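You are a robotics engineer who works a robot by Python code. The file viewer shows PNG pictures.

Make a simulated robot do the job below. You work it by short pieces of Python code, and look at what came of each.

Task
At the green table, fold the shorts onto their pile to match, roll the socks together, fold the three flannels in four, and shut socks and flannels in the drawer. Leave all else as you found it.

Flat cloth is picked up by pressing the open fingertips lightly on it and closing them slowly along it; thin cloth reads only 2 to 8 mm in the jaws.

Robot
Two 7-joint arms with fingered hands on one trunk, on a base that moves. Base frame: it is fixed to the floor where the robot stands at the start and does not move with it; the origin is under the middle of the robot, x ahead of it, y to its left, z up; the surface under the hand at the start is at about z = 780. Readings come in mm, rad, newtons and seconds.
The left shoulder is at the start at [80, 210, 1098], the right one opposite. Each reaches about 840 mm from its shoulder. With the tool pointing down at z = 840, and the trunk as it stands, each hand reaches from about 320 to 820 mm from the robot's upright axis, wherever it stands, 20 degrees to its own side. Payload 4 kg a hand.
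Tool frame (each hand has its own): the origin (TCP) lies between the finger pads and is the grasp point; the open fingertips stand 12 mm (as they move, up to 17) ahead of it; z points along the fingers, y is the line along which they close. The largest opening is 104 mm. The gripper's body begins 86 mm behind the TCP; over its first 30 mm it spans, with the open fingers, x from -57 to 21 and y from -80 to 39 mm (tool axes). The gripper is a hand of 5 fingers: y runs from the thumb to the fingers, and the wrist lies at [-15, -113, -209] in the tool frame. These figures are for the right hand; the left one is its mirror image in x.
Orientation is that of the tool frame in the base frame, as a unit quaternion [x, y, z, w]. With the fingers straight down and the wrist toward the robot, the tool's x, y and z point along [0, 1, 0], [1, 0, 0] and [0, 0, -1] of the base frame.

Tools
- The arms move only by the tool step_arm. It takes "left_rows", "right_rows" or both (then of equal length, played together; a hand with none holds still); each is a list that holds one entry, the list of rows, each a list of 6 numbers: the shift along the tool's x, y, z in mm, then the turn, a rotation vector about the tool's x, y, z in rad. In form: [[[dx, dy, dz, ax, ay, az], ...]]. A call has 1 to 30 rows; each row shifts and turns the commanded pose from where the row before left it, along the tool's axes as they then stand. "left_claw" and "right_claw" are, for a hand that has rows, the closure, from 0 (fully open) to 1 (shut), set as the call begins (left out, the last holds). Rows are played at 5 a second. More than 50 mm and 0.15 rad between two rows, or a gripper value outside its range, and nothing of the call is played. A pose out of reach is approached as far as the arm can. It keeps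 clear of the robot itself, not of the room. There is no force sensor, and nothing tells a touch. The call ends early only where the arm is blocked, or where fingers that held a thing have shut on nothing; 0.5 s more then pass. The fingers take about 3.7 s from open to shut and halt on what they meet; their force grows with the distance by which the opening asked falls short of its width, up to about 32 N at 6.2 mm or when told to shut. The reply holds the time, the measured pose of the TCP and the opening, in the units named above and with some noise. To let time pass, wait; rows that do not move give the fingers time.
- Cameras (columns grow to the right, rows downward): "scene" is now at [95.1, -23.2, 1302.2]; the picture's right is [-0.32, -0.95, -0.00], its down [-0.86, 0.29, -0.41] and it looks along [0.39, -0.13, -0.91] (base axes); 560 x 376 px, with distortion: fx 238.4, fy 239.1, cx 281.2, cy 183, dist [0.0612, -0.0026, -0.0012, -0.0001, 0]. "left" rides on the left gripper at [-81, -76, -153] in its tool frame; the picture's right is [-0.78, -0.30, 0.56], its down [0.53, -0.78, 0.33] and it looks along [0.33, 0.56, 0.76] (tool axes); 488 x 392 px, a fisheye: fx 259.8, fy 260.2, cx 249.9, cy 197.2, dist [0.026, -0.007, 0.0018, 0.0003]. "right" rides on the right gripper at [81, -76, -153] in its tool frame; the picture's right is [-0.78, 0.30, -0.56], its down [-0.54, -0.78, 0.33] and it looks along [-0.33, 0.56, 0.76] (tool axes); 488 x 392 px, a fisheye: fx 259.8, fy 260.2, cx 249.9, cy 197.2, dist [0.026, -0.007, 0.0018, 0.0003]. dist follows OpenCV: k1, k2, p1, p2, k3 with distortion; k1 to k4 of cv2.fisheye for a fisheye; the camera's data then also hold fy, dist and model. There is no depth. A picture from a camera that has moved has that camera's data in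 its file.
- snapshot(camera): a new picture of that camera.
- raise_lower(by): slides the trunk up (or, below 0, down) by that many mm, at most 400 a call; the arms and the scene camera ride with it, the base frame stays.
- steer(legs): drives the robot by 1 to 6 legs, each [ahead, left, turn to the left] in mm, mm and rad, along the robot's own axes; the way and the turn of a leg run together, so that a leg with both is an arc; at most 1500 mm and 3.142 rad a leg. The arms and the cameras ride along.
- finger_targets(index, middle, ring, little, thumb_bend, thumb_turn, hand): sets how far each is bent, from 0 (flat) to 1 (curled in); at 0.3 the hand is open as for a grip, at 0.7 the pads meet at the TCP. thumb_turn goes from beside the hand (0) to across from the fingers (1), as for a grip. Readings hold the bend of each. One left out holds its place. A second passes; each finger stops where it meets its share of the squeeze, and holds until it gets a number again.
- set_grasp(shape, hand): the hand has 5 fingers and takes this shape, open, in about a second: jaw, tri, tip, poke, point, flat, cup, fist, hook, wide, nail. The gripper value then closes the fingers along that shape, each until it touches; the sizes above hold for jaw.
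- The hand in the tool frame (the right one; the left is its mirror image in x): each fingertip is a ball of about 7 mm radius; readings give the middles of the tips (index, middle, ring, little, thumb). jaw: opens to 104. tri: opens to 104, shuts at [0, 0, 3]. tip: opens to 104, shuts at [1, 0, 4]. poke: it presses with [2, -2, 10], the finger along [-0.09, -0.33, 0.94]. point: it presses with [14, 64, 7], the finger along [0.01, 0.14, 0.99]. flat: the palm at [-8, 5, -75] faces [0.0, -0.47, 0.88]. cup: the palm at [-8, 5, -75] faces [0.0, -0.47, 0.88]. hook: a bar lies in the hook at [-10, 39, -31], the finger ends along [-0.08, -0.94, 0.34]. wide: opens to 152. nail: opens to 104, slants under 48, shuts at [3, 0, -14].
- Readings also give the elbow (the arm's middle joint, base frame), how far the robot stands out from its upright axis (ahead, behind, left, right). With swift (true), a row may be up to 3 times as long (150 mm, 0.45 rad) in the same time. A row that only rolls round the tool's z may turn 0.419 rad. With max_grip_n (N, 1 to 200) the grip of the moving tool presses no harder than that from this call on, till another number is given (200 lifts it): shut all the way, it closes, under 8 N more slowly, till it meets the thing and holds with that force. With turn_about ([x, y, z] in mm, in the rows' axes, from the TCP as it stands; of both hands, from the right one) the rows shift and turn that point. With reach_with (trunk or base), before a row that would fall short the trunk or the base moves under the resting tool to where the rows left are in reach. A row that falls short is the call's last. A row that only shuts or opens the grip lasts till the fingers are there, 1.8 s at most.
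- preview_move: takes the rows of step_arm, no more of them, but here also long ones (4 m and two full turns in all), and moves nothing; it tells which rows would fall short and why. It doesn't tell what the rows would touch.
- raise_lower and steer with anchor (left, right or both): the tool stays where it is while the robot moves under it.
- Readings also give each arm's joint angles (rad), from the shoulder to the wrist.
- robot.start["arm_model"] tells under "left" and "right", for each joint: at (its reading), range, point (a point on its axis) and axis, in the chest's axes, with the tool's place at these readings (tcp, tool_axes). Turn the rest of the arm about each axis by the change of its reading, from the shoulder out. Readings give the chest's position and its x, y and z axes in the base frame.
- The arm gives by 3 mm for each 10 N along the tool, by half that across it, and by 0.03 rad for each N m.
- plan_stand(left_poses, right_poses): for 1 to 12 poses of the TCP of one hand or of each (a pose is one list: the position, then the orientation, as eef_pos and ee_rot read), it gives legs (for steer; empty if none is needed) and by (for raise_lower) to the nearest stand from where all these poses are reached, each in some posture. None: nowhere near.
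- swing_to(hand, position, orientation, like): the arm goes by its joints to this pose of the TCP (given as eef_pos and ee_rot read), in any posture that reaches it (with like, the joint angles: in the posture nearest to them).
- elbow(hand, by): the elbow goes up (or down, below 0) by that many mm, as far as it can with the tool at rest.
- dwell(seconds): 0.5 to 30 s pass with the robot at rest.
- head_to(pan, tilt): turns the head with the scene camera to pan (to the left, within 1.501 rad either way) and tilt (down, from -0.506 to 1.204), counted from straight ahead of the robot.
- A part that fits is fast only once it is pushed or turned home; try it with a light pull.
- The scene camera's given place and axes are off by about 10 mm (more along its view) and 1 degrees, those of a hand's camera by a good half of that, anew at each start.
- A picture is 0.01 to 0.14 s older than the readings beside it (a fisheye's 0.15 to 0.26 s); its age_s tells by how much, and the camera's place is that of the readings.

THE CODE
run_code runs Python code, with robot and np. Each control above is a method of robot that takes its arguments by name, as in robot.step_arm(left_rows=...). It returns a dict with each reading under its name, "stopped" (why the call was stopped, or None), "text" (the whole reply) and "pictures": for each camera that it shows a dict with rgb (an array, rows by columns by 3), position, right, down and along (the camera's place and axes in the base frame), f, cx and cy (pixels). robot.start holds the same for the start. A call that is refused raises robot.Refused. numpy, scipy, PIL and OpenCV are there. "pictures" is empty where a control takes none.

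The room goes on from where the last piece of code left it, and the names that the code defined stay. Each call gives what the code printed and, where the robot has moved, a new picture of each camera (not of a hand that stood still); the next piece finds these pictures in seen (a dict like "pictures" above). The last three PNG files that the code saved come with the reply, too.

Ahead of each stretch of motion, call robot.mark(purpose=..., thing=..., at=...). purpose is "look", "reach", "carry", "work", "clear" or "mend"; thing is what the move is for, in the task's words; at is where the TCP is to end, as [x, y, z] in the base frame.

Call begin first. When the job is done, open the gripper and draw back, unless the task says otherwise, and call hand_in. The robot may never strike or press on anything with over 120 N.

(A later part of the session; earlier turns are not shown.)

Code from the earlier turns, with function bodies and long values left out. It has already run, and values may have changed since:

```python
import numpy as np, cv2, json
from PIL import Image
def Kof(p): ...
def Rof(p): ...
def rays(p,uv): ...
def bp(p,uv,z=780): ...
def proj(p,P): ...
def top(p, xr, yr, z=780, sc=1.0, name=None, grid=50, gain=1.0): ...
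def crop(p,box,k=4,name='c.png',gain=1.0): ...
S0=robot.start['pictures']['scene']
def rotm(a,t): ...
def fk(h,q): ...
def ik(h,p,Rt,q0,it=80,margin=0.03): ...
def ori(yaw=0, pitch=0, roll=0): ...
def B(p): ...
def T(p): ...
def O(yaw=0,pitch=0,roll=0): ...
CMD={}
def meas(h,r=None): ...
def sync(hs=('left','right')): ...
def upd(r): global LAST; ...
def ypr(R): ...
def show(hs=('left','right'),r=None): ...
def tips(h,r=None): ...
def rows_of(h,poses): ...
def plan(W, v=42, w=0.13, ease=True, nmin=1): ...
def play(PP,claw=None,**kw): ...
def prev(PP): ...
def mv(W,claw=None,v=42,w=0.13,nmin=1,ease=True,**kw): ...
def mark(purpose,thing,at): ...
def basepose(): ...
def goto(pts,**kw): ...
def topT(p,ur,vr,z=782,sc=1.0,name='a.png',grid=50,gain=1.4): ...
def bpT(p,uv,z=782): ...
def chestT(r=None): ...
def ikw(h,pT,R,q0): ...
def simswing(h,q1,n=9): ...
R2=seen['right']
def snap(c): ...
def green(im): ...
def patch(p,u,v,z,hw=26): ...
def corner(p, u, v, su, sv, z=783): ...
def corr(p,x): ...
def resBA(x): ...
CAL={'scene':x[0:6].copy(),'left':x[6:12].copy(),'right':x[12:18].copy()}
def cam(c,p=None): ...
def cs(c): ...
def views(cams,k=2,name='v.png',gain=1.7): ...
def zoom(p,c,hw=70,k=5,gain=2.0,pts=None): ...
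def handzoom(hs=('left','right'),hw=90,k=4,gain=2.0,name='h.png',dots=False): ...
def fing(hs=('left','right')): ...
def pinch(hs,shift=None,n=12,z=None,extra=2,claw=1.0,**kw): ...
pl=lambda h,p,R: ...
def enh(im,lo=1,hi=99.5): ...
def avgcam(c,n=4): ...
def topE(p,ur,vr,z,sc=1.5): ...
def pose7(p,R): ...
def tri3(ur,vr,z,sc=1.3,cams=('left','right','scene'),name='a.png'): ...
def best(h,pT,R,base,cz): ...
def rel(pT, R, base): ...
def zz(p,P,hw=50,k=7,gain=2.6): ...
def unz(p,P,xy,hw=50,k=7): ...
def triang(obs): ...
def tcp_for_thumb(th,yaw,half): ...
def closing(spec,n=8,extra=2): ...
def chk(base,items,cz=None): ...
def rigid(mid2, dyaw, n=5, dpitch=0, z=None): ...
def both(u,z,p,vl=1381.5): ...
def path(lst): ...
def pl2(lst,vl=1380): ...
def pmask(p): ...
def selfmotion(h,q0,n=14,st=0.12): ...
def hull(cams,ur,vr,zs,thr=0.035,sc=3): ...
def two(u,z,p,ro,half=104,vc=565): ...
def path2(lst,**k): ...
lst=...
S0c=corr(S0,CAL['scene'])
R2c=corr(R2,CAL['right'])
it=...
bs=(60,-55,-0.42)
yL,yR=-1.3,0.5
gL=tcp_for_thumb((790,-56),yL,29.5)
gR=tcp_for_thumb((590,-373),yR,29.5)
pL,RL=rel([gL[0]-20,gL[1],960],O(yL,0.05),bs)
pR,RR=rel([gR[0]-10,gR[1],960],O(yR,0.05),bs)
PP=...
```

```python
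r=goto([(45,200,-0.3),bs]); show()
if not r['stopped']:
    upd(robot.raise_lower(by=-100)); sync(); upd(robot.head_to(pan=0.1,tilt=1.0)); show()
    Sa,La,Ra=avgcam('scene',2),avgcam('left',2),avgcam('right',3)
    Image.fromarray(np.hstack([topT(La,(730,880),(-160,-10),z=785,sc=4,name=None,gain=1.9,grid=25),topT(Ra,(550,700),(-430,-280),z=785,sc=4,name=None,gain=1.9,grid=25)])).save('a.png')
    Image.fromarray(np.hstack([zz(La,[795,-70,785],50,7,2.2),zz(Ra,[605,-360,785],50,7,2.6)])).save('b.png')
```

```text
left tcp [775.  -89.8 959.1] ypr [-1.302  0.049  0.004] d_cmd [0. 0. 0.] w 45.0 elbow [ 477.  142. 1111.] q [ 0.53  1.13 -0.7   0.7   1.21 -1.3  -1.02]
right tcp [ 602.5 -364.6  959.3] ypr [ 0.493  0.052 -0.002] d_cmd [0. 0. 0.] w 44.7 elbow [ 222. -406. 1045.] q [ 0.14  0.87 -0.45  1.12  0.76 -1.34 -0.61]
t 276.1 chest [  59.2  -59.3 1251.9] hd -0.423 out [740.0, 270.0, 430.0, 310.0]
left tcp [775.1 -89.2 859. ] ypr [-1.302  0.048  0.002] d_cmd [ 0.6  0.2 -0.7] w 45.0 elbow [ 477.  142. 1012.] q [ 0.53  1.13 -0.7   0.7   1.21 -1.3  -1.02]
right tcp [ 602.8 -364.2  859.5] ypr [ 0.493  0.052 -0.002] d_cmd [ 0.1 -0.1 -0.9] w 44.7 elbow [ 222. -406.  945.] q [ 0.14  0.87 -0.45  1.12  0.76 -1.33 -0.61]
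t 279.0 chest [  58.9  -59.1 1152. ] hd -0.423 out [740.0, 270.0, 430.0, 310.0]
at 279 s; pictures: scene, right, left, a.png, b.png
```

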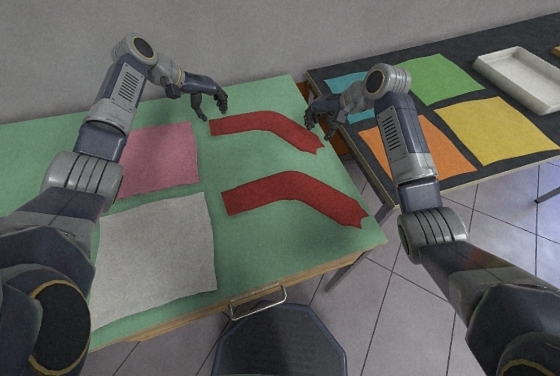

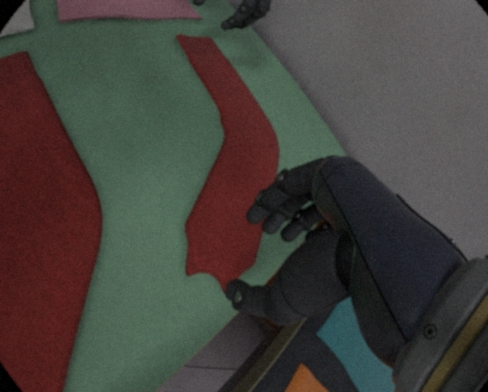

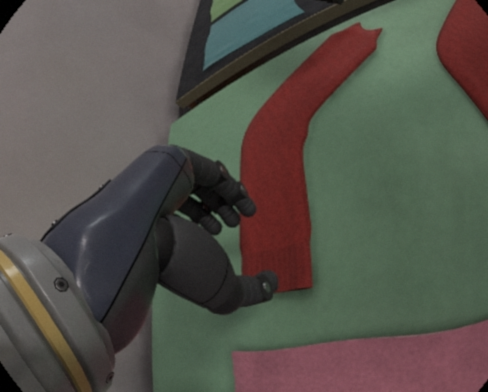

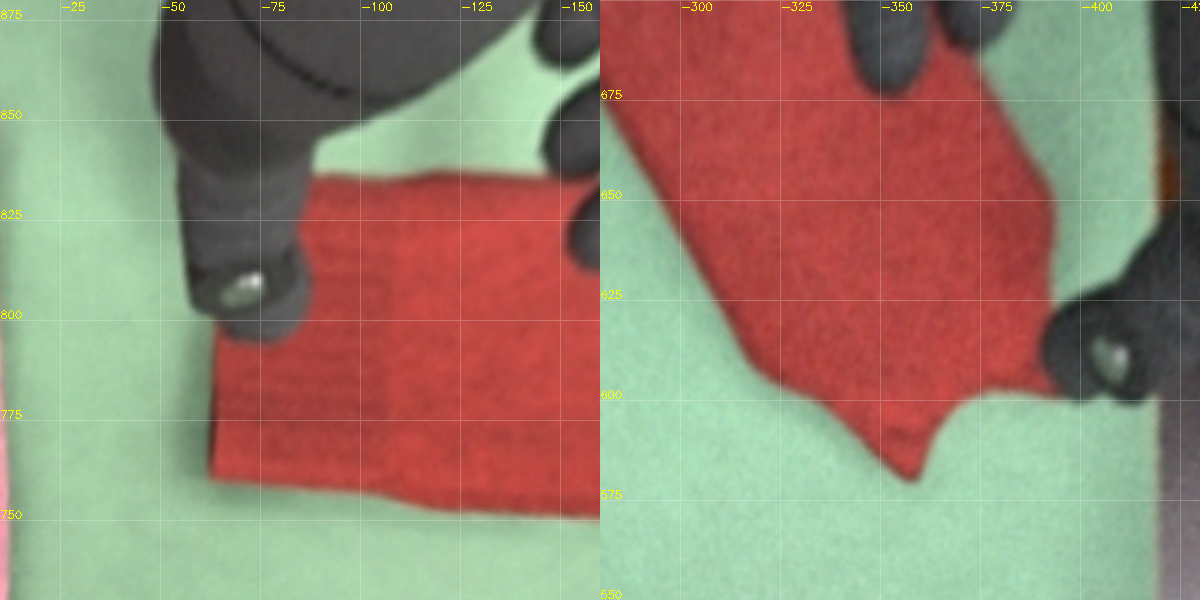

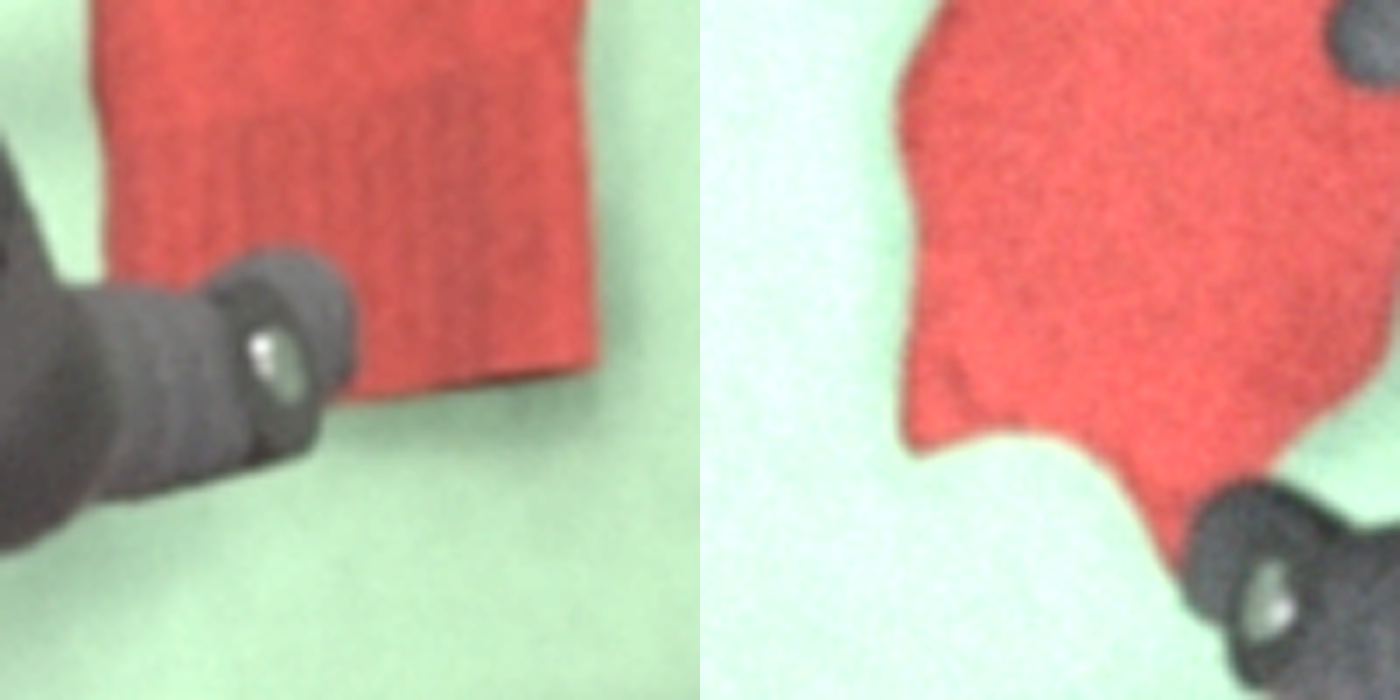

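```python
gL=tcp_for_thumb((787,-59),yL,29.5); gR=tcp_for_thumb((596,-376),yR,29.5)
PP=plan({'left':[([gL[0]-3,gL[1],820],O(yL,0.04)),([*gL,791],O(yL,0.04))],'right':[([gR[0]-3,gR[1],820],O(yR,0.04)),([*gR,791],O(yR,0.04))]},v=16)
if prev(PP):
    mark('reach','socks',[*gR,793]); play(PP); show(); fing()
    mark('work','socks',[*gR,793])
    play(closing({'left':(gL,yL,10,791,791,0.04,0.2),'right':(gR,yR,10,791,791,0.04,0.2)},n=8,extra=3),{'left':1,'right':1}); show(); fing()
    handzoom(hw=70,k=5,gain=2.4)
```

```text
every row is in reach
left tcp [795.5 -87.7 792.9] ypr [-1.302  0.042  0.002] d_cmd [ 0.6 -0.3  1.9] w 45.5 elbow [ 485.  108. 1021.] q [ 0.41  1.17 -0.65  0.33  1.25 -1.17 -1.27]
right tcp [ 621.6 -361.7  792.3] ypr [0.5   0.042 0.001] d_cmd [-0.3  0.1  1.3] w 44.7 elbow [ 227. -393.  943.] q [ 0.08  0.86 -0.44  0.89  0.77 -1.15 -0.73]
t 280.5 chest [  57.5  -58.6 1152.2] hd -0.423 out [760.0, 270.0, 440.0, 300.0]
left bend [0.53, 0.53, 0.53, 0.53, 0.51, 1.0] tips(tool) [[-5.6, 28.8, 3.7], [10.6, 30.1, 4.1], [-0.3, -32.0, 2.8]] tipz [790.4 790.1 794.1 788.7]
right bend [0.53, 0.53, 0.52, 0.53, 0.53, 1.0] tips(tool) [[5.3, 29.0, 3.8], [-10.9, 28.4, 4.1], [0.2, -29.5, 2.6]] tipz [789.7 789.4 793.3 788.5]
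left tcp [798.3 -97.  794.5] ypr [-1.304  0.201  0.002] d_cmd [0.7 0.  3.5] w 0.0 elbow [ 477.  115. 1006.] q [ 0.44  1.12 -0.55  0.34  1.34 -1.14 -1.4 ]
right tcp [ 630.7 -358.2  793. ] ypr [ 0.5    0.204 -0.001] d_cmd [ 0.  -1.1  2. ] w 0.0 elbow [ 210. -388.  926.] q [ 0.1   0.78 -0.38  0.93  0.87 -1.05 -0.85]
t 283.2 chest [  57.2  -58.4 1151.9] hd -0.423 out [750.0, 270.0, 460.0, 300.0]
left bend [0.68, 0.71, 0.72, 0.72, 0.7, 1.0] tips(tool) [[-6.9, 4.5, 5.4], [10.6, -0.7, 4.2], [-0.2, -8.0, 3.3]] tipz [790.1 790.3 794.6 789.7]
right bend [0.69, 0.71, 0.72, 0.72, 0.7, 1.0] tips(tool) [[5.3, 4.4, 4.2], [-10.0, 1.2, 5.1], [0.8, -6.2, 3.0]] tipz [789.8 788.3 793.3 788.8]
at 285 s; pictures: scene, right, left, h.png
```

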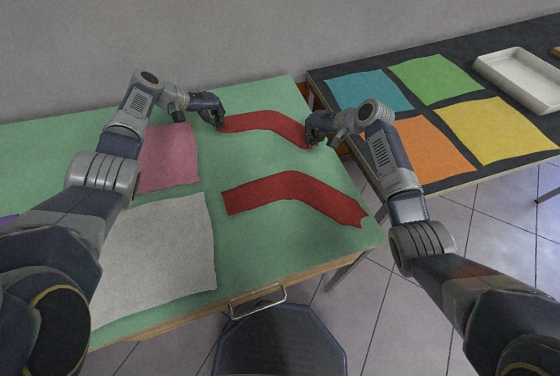

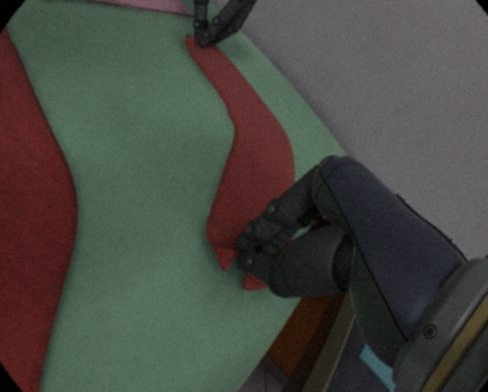

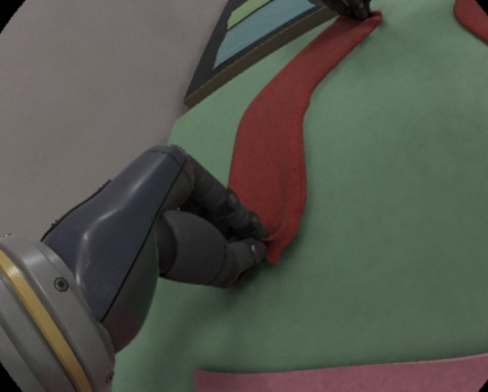

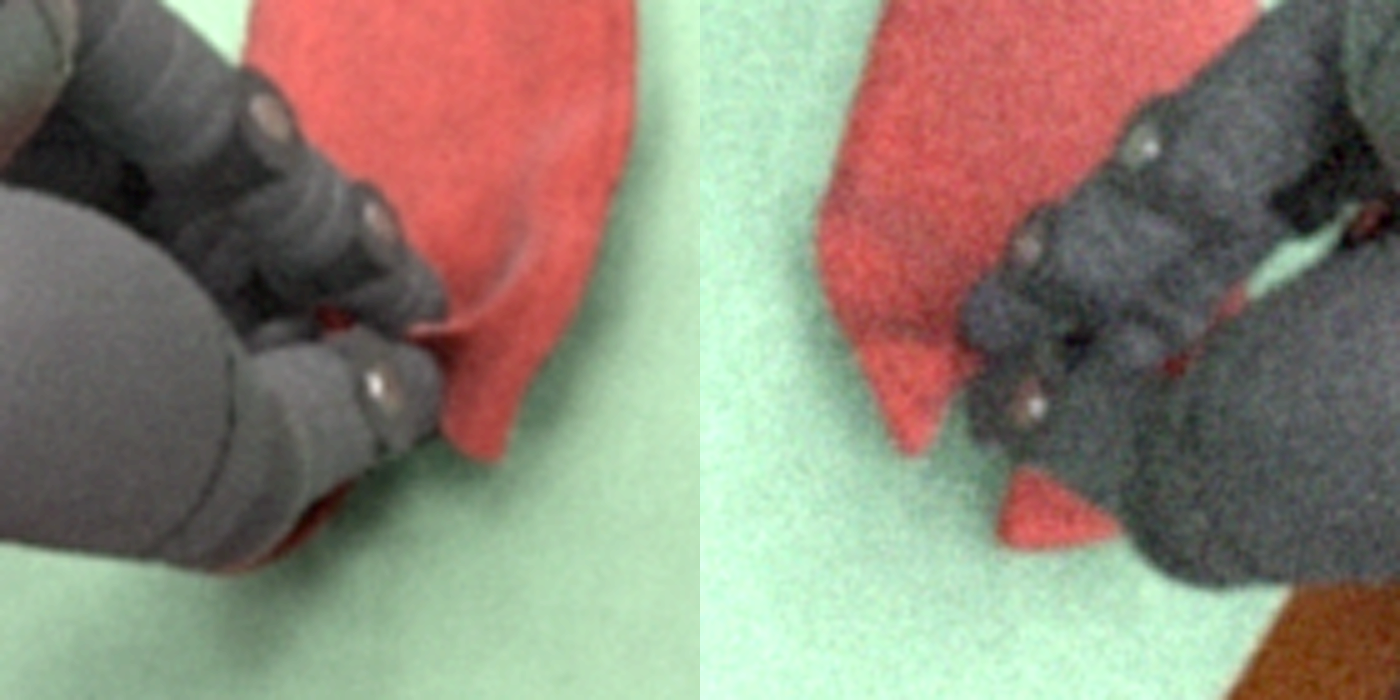

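```python
mark('carry','socks',[365,-364,802])
PP=plan({'left':[([790,-97,825],O(yL,0.15)),([740,-95,885],O(yL+.02,0.1)),([620,-100,905],O(yL+.06,0.1))],'right':[([624,-358,825],O(yR,0.15)),([578,-358,885],O(yR+.02,0.1)),([470,-372,905],O(yR+.06,0.1))]},v=24)
if prev(PP):
    play(PP); show()
    Sa,La,Ra=cam('scene'),cam('left'),cam('right'); views([La,Ra],k=1.6,gain=2.2)
```

```text
every row is in reach
left tcp [620.2 -99.8 905. ] ypr [-1.239  0.097 -0.002] d_cmd [0.2 0.2 0. ] w 0.0 elbow [398. 186. 929.] q [ 0.79  0.78 -0.79  1.62  1.03 -1.5  -0.5 ]
right tcp [ 469.4 -372.6  903.3] ypr [0.56  0.099 0.002] d_cmd [-0.6 -0.6 -1.7] w 0.0 elbow [ 148. -400.  897.] q [ 0.36  0.62 -0.39  1.7   0.82 -1.69 -0.62]
t 288.7 chest [  58.1  -58.9 1151.6] hd -0.423 out [590.0, 270.0, 430.0, 330.0]
at 291 s; pictures: scene, right, left, v.png
```

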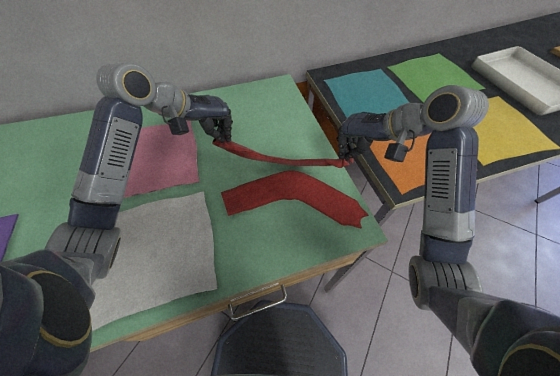

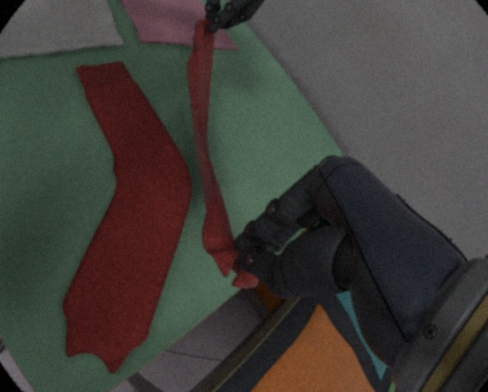

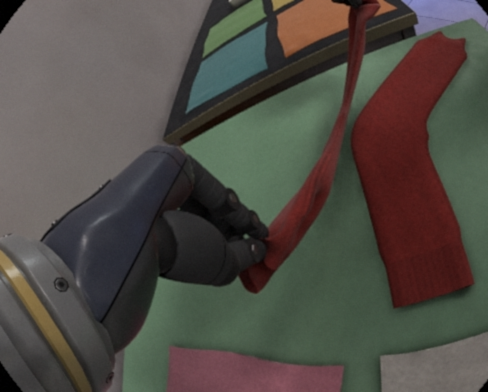

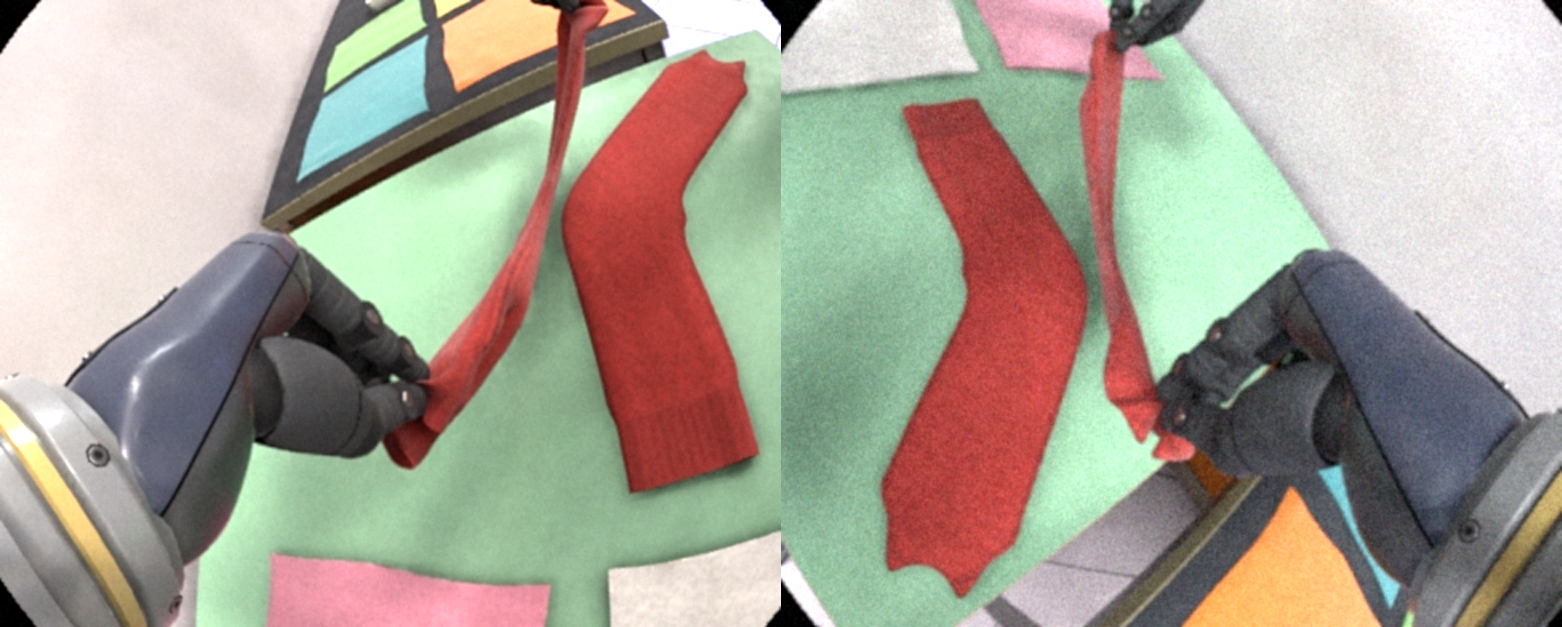

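```python
mark('carry','socks',[365,-364,803])
PP=plan({'left':[([585,-94,908],O(yL+.08,0.1)),([545,-88,870],O(yL+.1,0.13)),([512,-85,828],O(yL+.114,0.18)),([502,-85,803],O(yL+.114,0.2))],'right':[([440,-368,908],O(yR+.08,0.1)),([405,-366,870],O(yR+.1,0.13)),([374,-365,828],O(yR+.114,0.18)),([365,-364,803],O(yR+.114,0.2))]},v=18)
if prev(PP):
    play(PP); show()
    Sa,La,Ra=cam('scene'),cam('left'),cam('right'); views([La,Ra],k=1.6,gain=2.2)
    topT(Sa,(260,620),(-440,0),z=787,sc=2.2,gain=1.8)
```

```text
every row is in reach
left tcp [502.2 -84.2 802.8] ypr [-1.192e+00  1.960e-01 -1.000e-03] d_cmd [ 0.2  0.8 -0.2] w 0.0 elbow [192. 102. 852.] q [ 1.17 -0.01 -0.9   1.97  0.7  -1.48 -0.93]
right tcp [ 364.9 -363.9  802.1] ypr [ 0.615  0.196 -0.001] d_cmd [-0.1  0.1 -0.9] w 0.0 elbow [  40. -293.  851.] q [ 0.63  0.09 -0.35  1.88  0.84 -1.65 -1.1 ]
t 295.4 chest [  56.6  -58.7 1151.8] hd -0.423 out [470.0, 270.0, 330.0, 350.0]
at 297 s; pictures: scene, right, left, v.png, a.png
```

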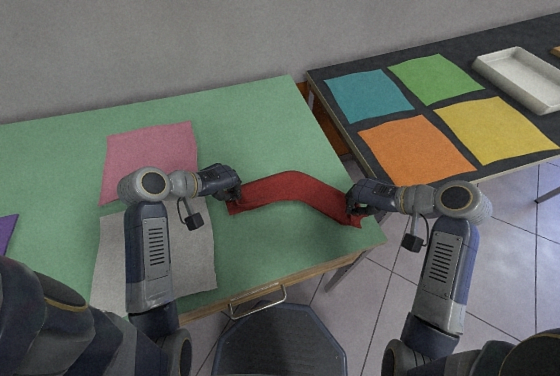

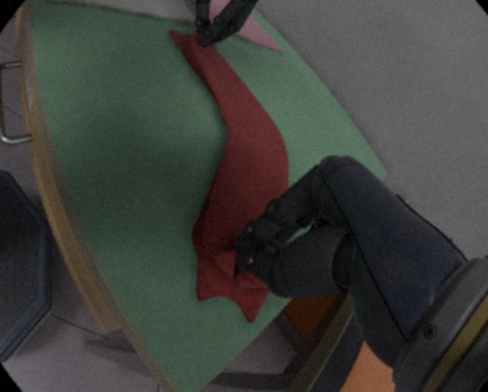

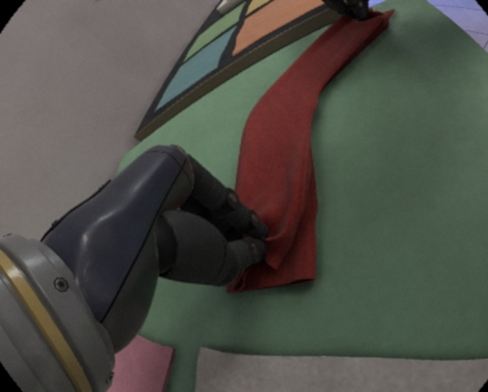

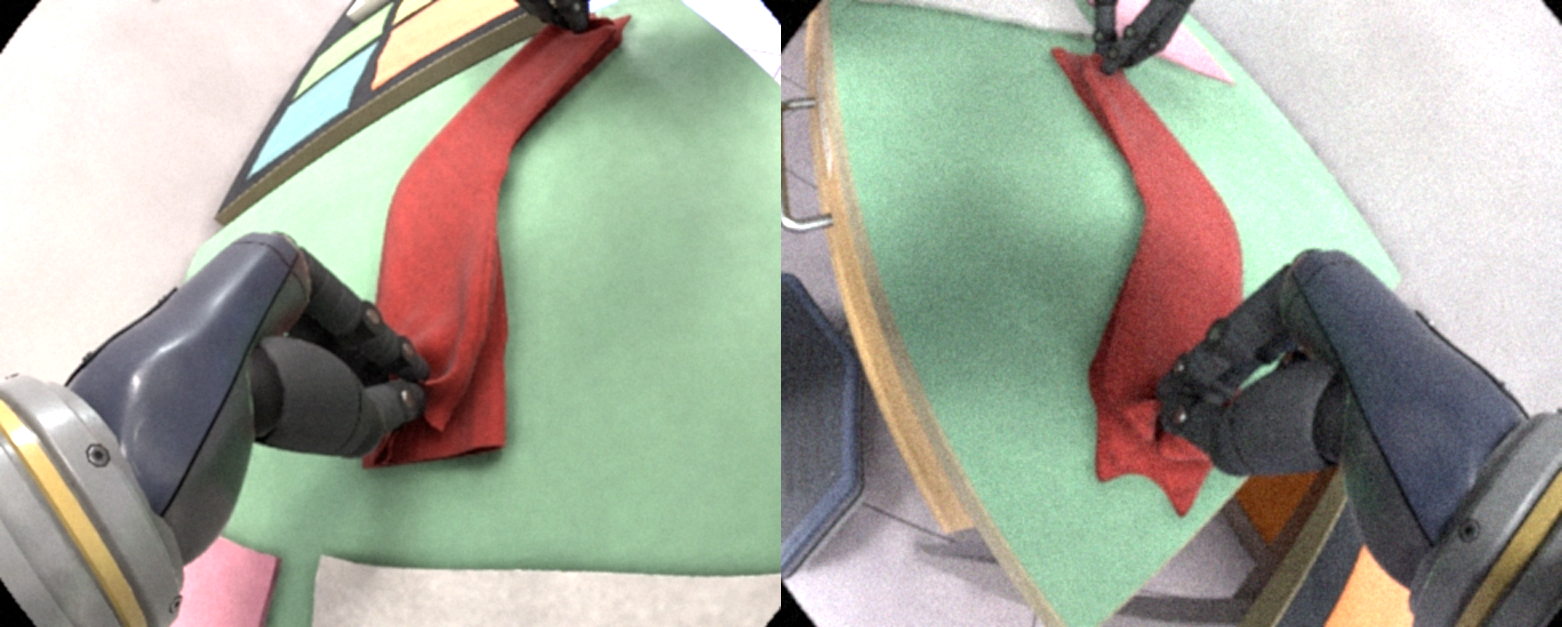

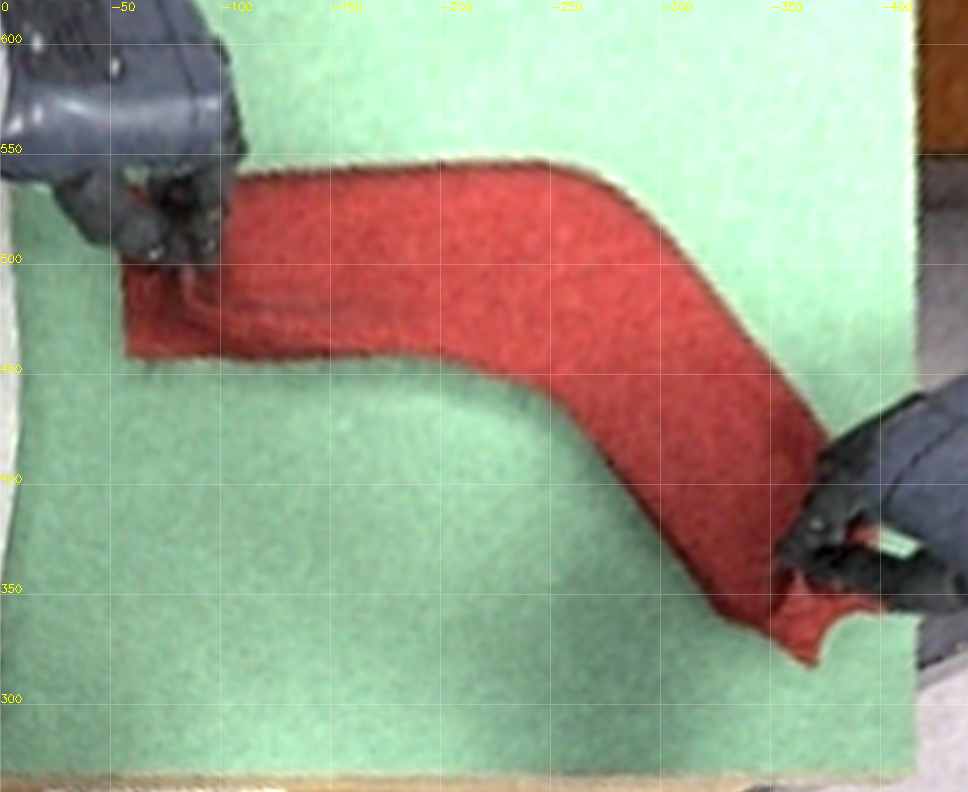

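```python
mark('clear','socks',[350,-375,815])
yl,yr=yL+.114,yR+.114
def opening(g,yaw,up):
    d=np.array([np.cos(yaw),np.sin(yaw)]); L=[]
    for i in range(9):
        s=(i+1)/9; L.append((B([*(np.array(g)-d*13*s),799.5-2*min(1,3*s)]),O(yaw,0.2-0.17*min(1,2*s))))
    g2=np.array(g)-d*14
    for z in up: L.append((B([*g2,z]),O(yaw,0.03)))
    return L
PP={'left':opening((502,-85),yl,(804,820,845,870,885)),'right':opening((365,-364),yr,(803,812,820,824,825))}
if prev(PP):
    play(PP,{'left':0.52,'right':0.52}); show()
    Sa,La,Ra=cam('scene'),cam('left'),avgcam('right',3); views([La,Ra],k=1.6,gain=2.2)
    Image.fromarray(np.hstack([topE(Ra,(290,460),(-430,-280),787,4),topT(Ra,(290,460),(-430,-280),z=787,sc=4,name=None,gain=2.2,grid=25)])).save('a.png')
```

```text
every row is in reach
left tcp [497.2 -72.1 885. ] ypr [-1.185e+00  3.200e-02 -1.000e-03] d_cmd [ 0.5 -0.1  0. ] w 50.7 elbow [301. 176. 874.] q [ 1.    0.43 -0.92  2.1   0.81 -1.71 -0.4 ]
right tcp [ 353.8 -371.2  823.9] ypr [0.615 0.034 0.005] d_cmd [ 0.3  0.8 -1.1] w 49.7 elbow [  57. -321.  854.] q [ 0.58  0.2  -0.38  1.95  0.73 -1.79 -0.94]
t 301.0 chest [  56.9  -58.7 1151.6] hd -0.423 out [480.0, 270.0, 380.0, 320.0]
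at 301 s; pictures: scene, right, left, v.png, a.png
```

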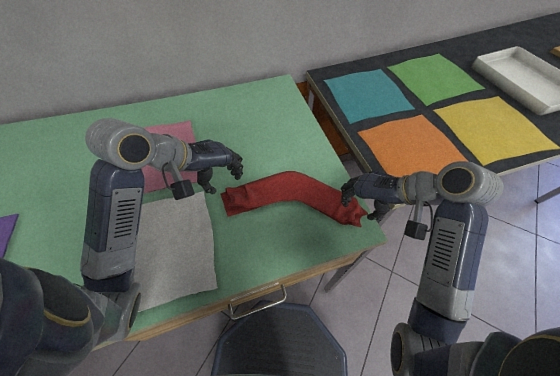

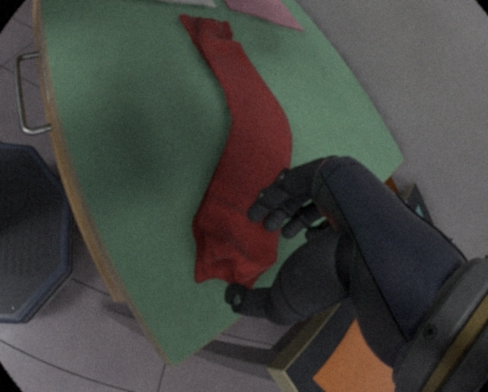

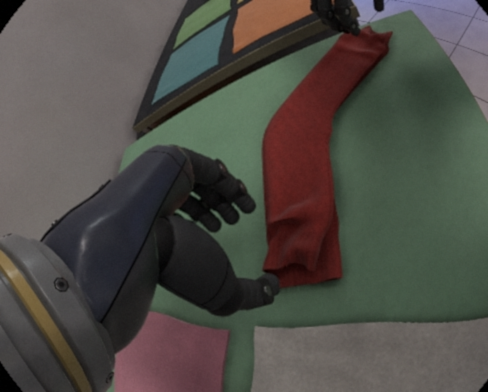

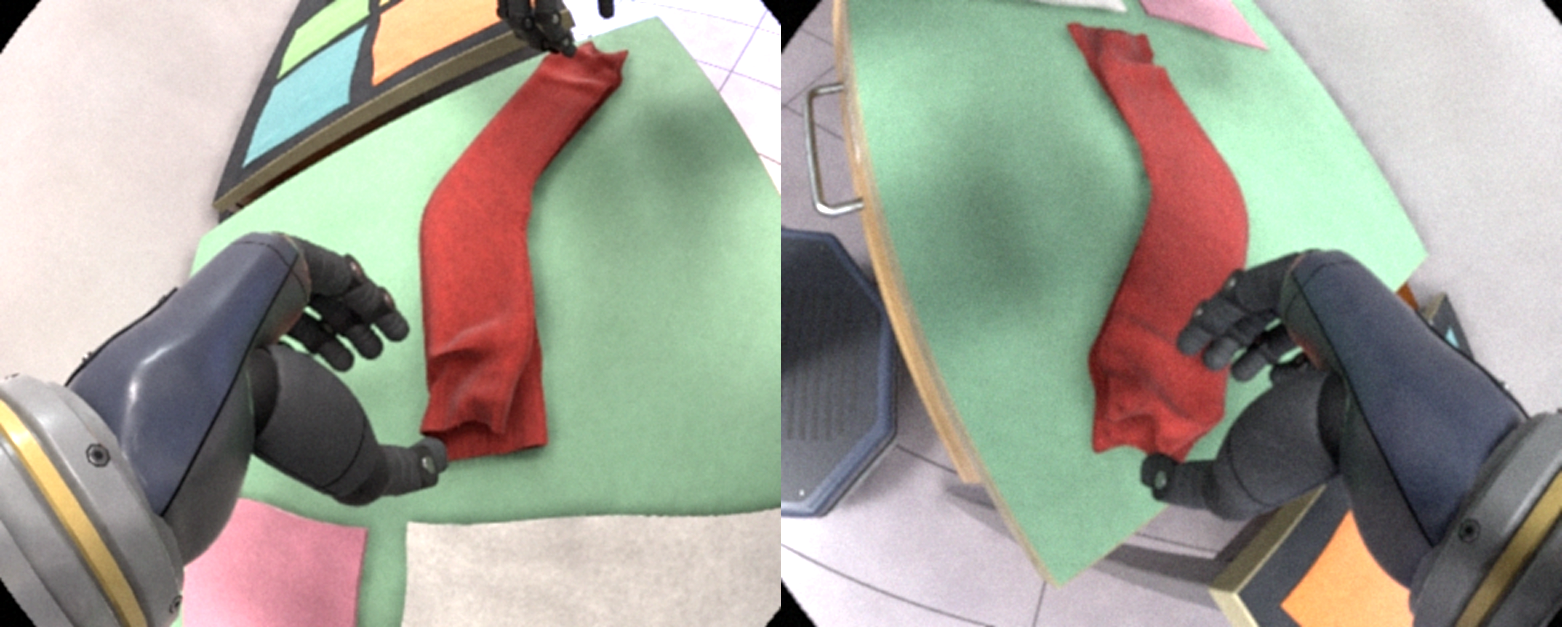

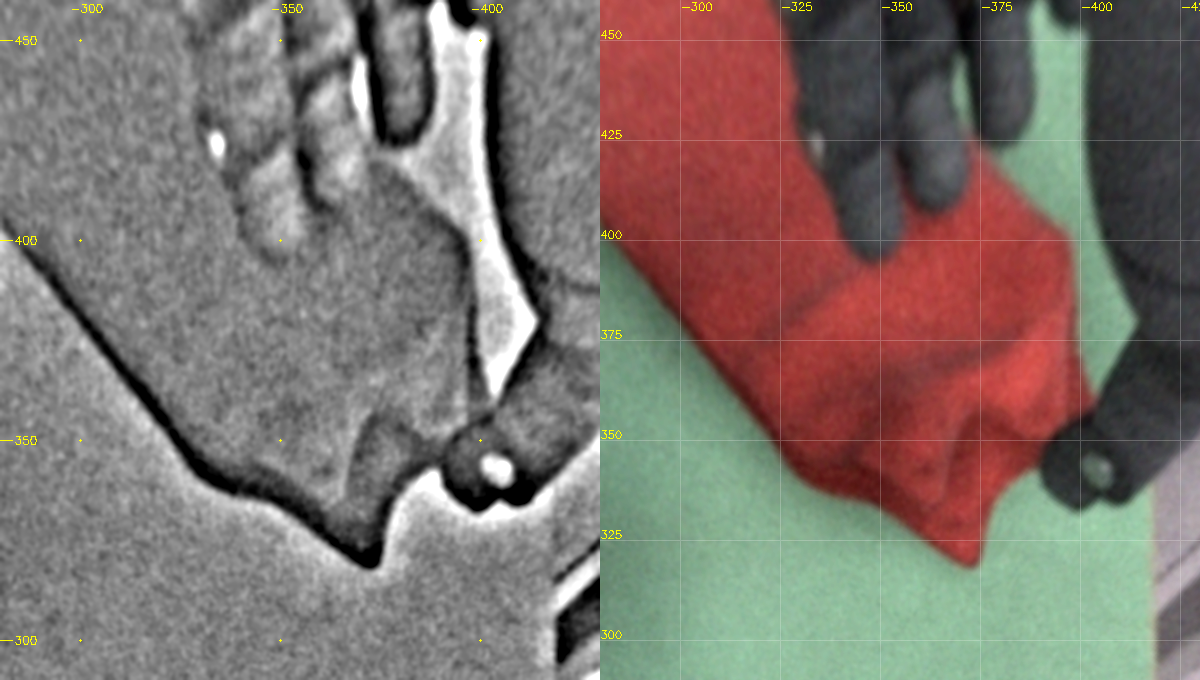

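```python
mark('reach','socks',[362,-367,792])
upd(robot.raise_lower(by=70,anchor='both')); sync()
ys=0.62; g=tcp_for_thumb((334,-386),ys,32)
mv({'right':[([*g,791.5],O(ys,0.07))]},v=12); show(['right']); fing(['right'])
mark('work','socks',[*(g+[15,10]),792])
play(closing({'right':(g,ys,22,791.5,791.5,0.07,0.3)},n=9,extra=3),{'right':1}); show(['right']); fing(['right'])
La,Ra=avgcam('left',3),avgcam('right',3); Pq=T(meas('right')[0])
Image.fromarray(np.hstack([zz(La,Pq,35,10,2.4),zz(Ra,Pq,70,5,2.6)])).save('a.png')
```

```text
right tcp [ 359.9 -368.1  793.6] ypr [ 0.619  0.066 -0.006] d_cmd [-0.2 -0.7  2.1] w 49.9 elbow [  30. -277.  922.] q [ 0.62  0.03 -0.39  1.72  0.68 -1.51 -1.23]
t 304.0 chest [  56.2  -58.3 1221.9] hd -0.423 out [480.0, 270.0, 310.0, 330.0]
right bend [0.51, 0.51, 0.51, 0.51, 0.51, 1.0] tips(tool) [[6.0, 32.0, 3.8], [-11.3, 31.7, 4.2], [-0.6, -32.9, 3.5]] tipz [791.9 791.6 795.3 787.9]
right tcp [ 378.7 -355.8  793.7] ypr [ 0.619  0.3   -0.003] d_cmd [ 0.8 -1.2  2.2] w 0.0 elbow [  25. -266.  922.] q [ 0.65 -0.01 -0.34  1.64  0.92 -1.43 -1.39]
t 306.9 chest [  56.5  -58.5 1221.8] hd -0.423 out [480.0, 270.0, 310.0, 350.0]
right bend [0.7, 0.71, 0.72, 0.72, 0.7, 1.0] tips(tool) [[7.6, 3.8, 4.0], [-11.5, 2.6, 4.2], [0.0, -7.1, 2.4]] tipz [791.  790.5 793.6 789.3]
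at 307 s; pictures: scene, right, a.png
```

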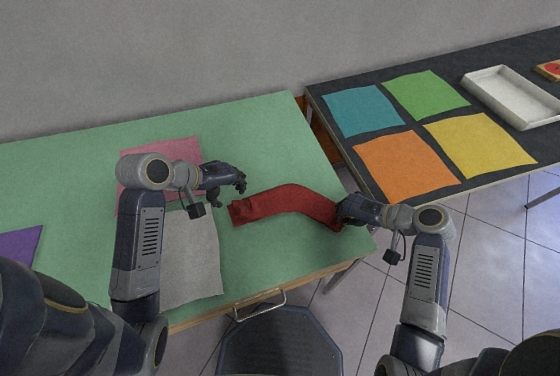

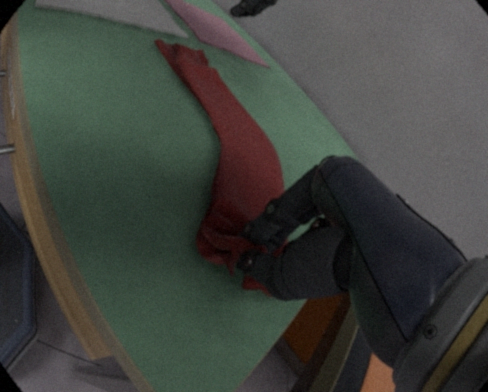

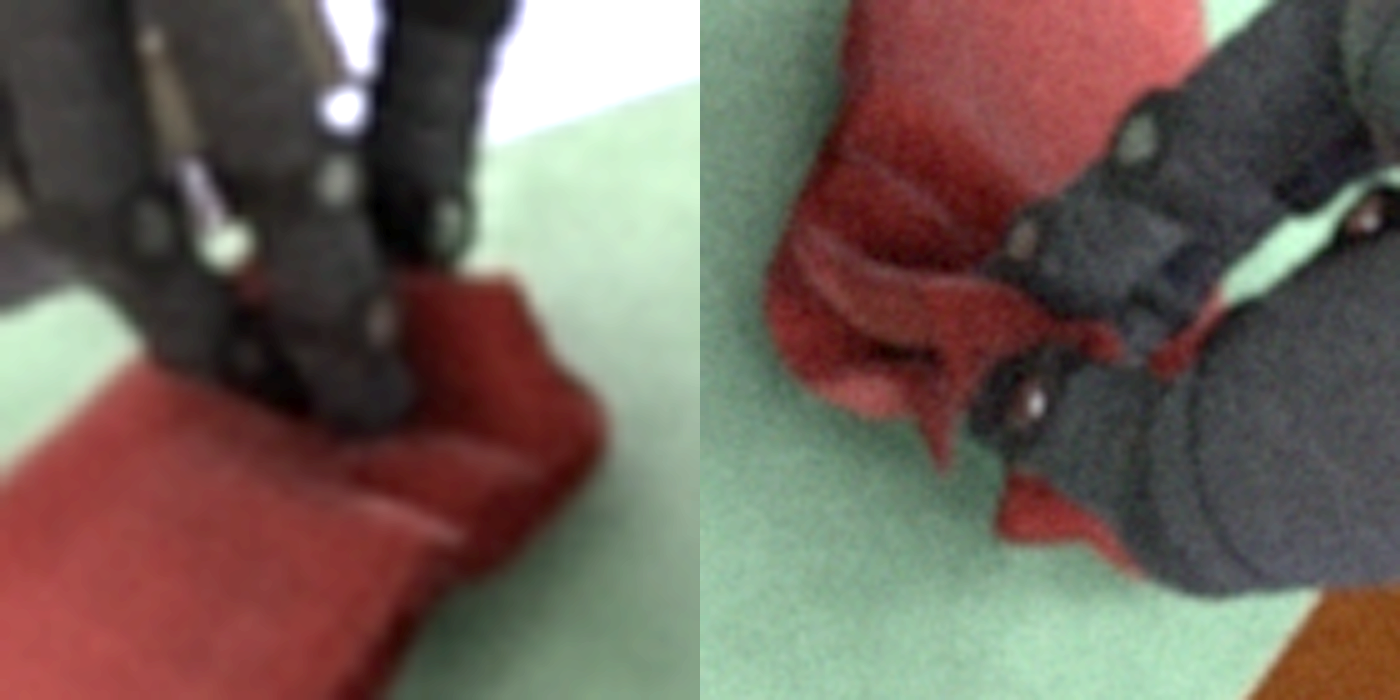

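```python
def along(p0,yaw,s,z): return [p0[0]+s*np.cos(yaw),p0[1]+s*np.sin(yaw),z]
p0=T(CMD['right'][0])[:2]
mark('work','socks',along(p0,ys,85,812))
PP=plan({'right':[(along(p0,ys,3,812),O(ys,0.15)),(along(p0,ys,25,835),O(ys,-0.2)),(along(p0,ys,58,832),O(ys,-0.6)),(along(p0,ys,80,812),O(ys,-0.95))]},v=14,w=0.11)
if prev(PP):
    play(PP); show(['right'])
    La,Ra,Sa=avgcam('left',3),avgcam('right',3),avgcam('scene',3); Pq=T(meas('right')[0])
    Image.fromarray(np.hstack([zz(La,Pq,48,5,2.4),zz(Ra,Pq,80,3,2.6),zz(Sa,Pq,40,6,2.2)])).save('a.png')
```

```text
every row is in reach
right tcp [ 443.5 -309.   812.6] ypr [ 0.61  -0.946 -0.006] d_cmd [ 0.4 -0.8  0.6] w 0.0 elbow [ 246. -347. 1011.] q [-0.18  0.84 -0.69  0.86  0.38 -1.85 -0.37]
t 310.7 chest [  57.9  -58.5 1221.8] hd -0.423 out [580.0, 270.0, 310.0, 280.0]
at 313 s; pictures: scene, right, a.png
```

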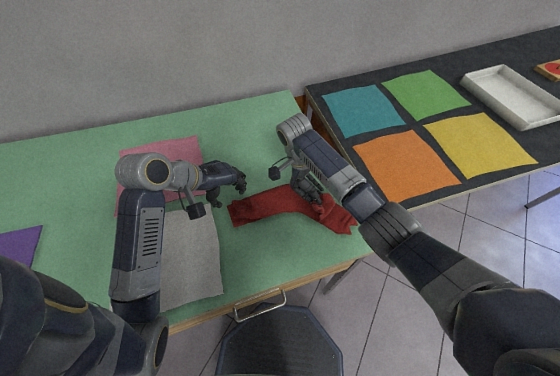

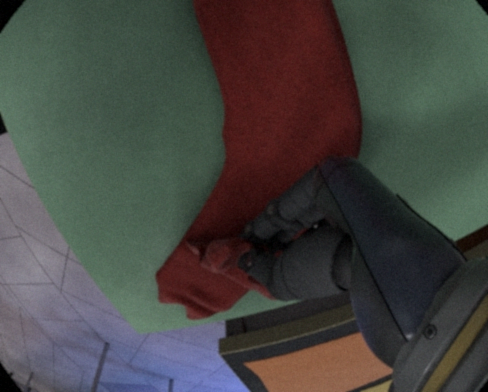

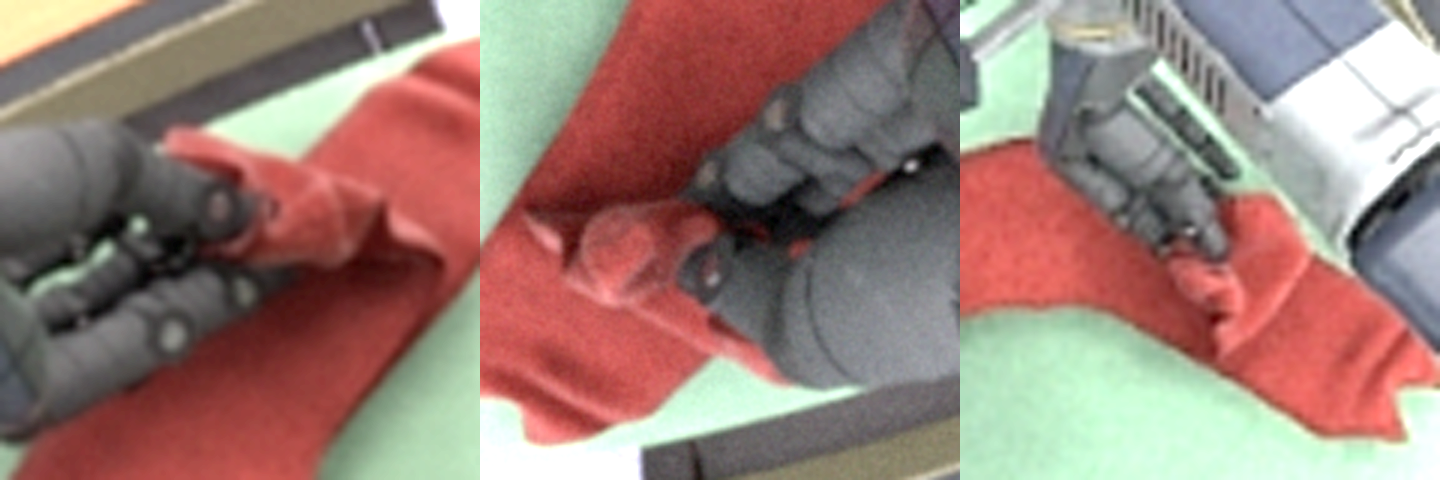

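```python
mark('mend','socks',along(p0,ys,-22,815))
L=[(79,812,-.95),(78,813,-.95),(78,815,-.95),(80,817,-.93),(85,819,-.9),(93,821,-.85),(102,824,-.8),(110,830,-.72),(112,842,-.6),(104,856,-.46),(84,864,-.32),(56,862,-.19),(26,852,-.07),(0,838,0.0),(-15,826,0.04),(-20,820,0.05)]
PP={'right':[(B(along(p0,ys,s,z)),O(ys,p)) for s,z,p in L]}
if prev(PP):
    play({'right':PP['right'][:9]},{'right':0.8}); play({'right':PP['right'][9:]},{'right':0.57}); show(['right'])
    La,Ra,Sa=avgcam('left',3),avgcam('right',3),avgcam('scene',3); Pq=along(p0,ys,30,795)
    Image.fromarray(np.hstack([zz(La,Pq,48,5,2.4),zz(Ra,Pq,80,3,2.6),zz(Sa,Pq,40,6,2.2)])).save('a.png')
    Image.fromarray(np.hstack([topT(p,(290,500),(-430,-240),z=787,sc=3,name=None,gain=2.2,grid=25) for p in (Ra,Sa)])).save('b.png')
```

```text
every row is in reach
right tcp [ 361.5 -367.3  820.5] ypr [ 0.619  0.049 -0.009] d_cmd [-0.2 -1.   0.5] w 44.2 elbow [  35. -287.  921.] q [ 0.58  0.06 -0.39  1.8   0.67 -1.57 -1.14]
t 317.0 chest [  56.8  -58.7 1221.7] hd -0.423 out [480.0, 270.0, 310.0, 320.0]
at 317 s; pictures: scene, right, a.png, b.png
```

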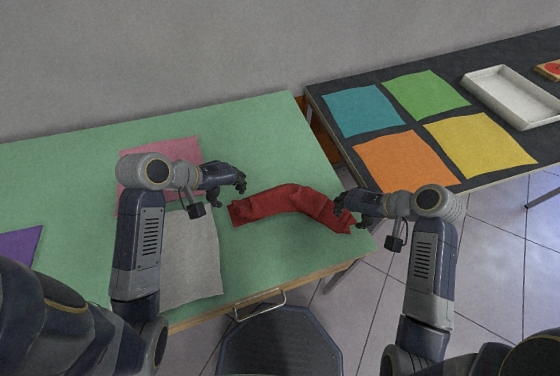

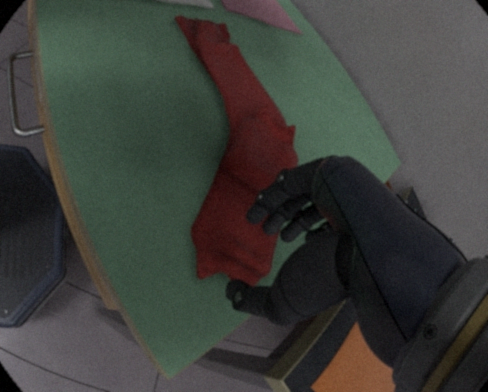

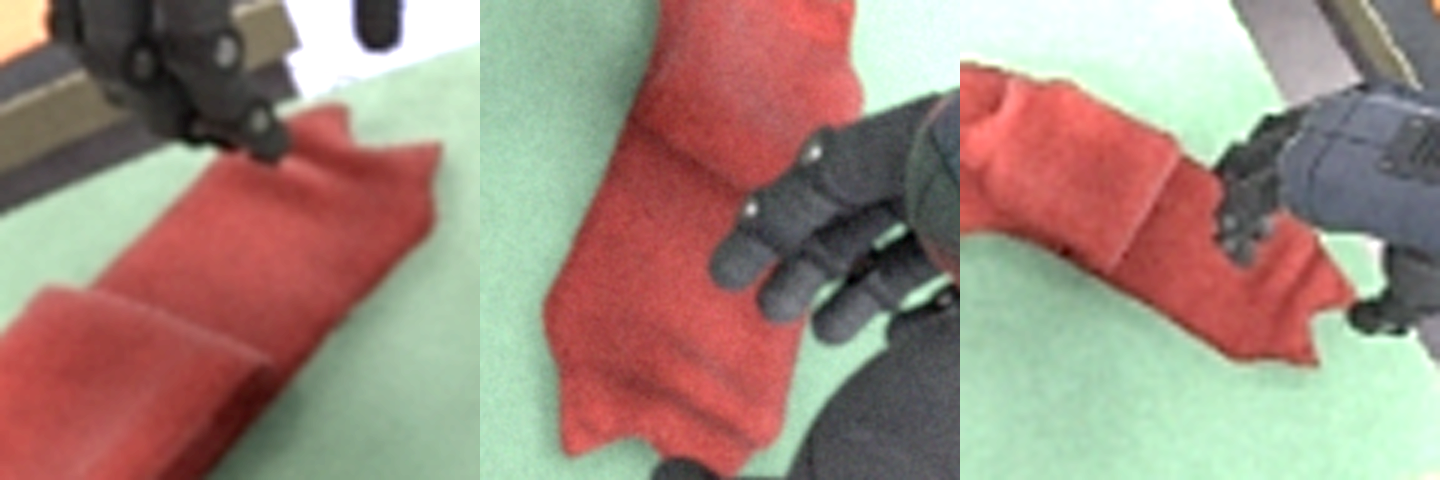

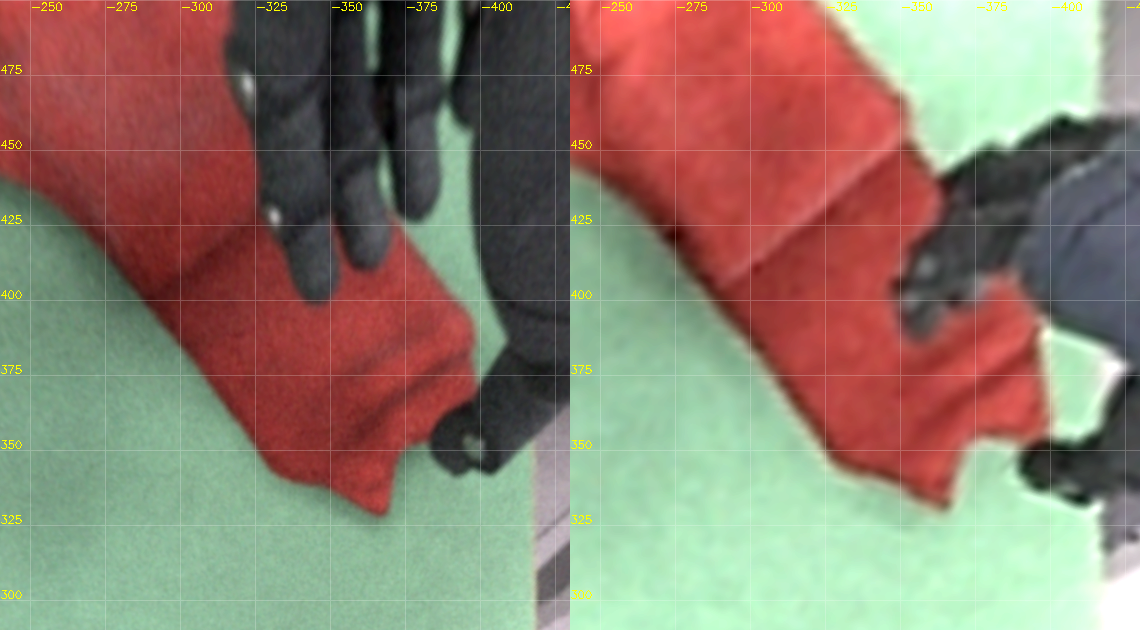

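```python
mark('mend','socks',along(p0,ys,32,808))
Rb=O(ys,-0.35)
PP=plan({'right':[(along(p0,ys,30,845),O(ys,-0.15)),(along(p0,ys,95,838),Rb),(along(p0,ys,108,808),Rb)]},v=22,w=0.1)
if prev(PP):
    play(PP); show(['right']); fing(['right'])
    a=cam('right'); 
    mv({'right':[(along(p0,ys,30,807.5),Rb)]},v=11); show(['right'])
    La,Ra,Sa=avgcam('left',3),avgcam('right',3),avgcam('scene',3); Pq=along(p0,ys,40,795)
    Image.fromarray(np.hstack([zz(La,Pq,48,5,2.4),zz(Ra,Pq,80,3,2.6),zz(Sa,Pq,40,6,2.2)])).save('a.png')
    Image.fromarray(np.hstack([topT(p,(290,540),(-430,-220),z=790,sc=2.2,name=None,gain=2.2,grid=25) for p in (a,Ra,Sa)])).save('b.png')
```

```text
every row is in reach
right tcp [ 465.1 -293.1  807.9] ypr [ 0.617 -0.356 -0.005] d_cmd [-0.7 -1.2 -0.1] w 44.2 elbow [ 159. -360.  956.] q [ 0.08  0.54 -0.61  1.36  0.44 -1.55 -0.5 ]
t 319.3 chest [  57.4  -58.7 1221.7] hd -0.423 out [550.0, 270.0, 310.0, 300.0]
right bend [0.53, 0.53, 0.53, 0.53, 0.52, 1.0] tips(tool) [[5.9, 28.6, 4.1], [-11.2, 29.6, 3.8], [-0.4, -30.5, 3.0]] tipz [794.1 794.1 797.4 815.7]
right tcp [ 402.3 -338.6  808. ] ypr [ 0.617 -0.35  -0.003] d_cmd [-0.  -1.4  0.5] w 43.7 elbow [ 102. -349.  935.] q [ 0.29  0.35 -0.59  1.59  0.39 -1.65 -0.67]
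t 321.5 chest [  57.1  -58.6 1221.7] hd -0.423 out [510.0, 270.0, 310.0, 300.0]
at 321 s; pictures: scene, right, a.png, b.png
```

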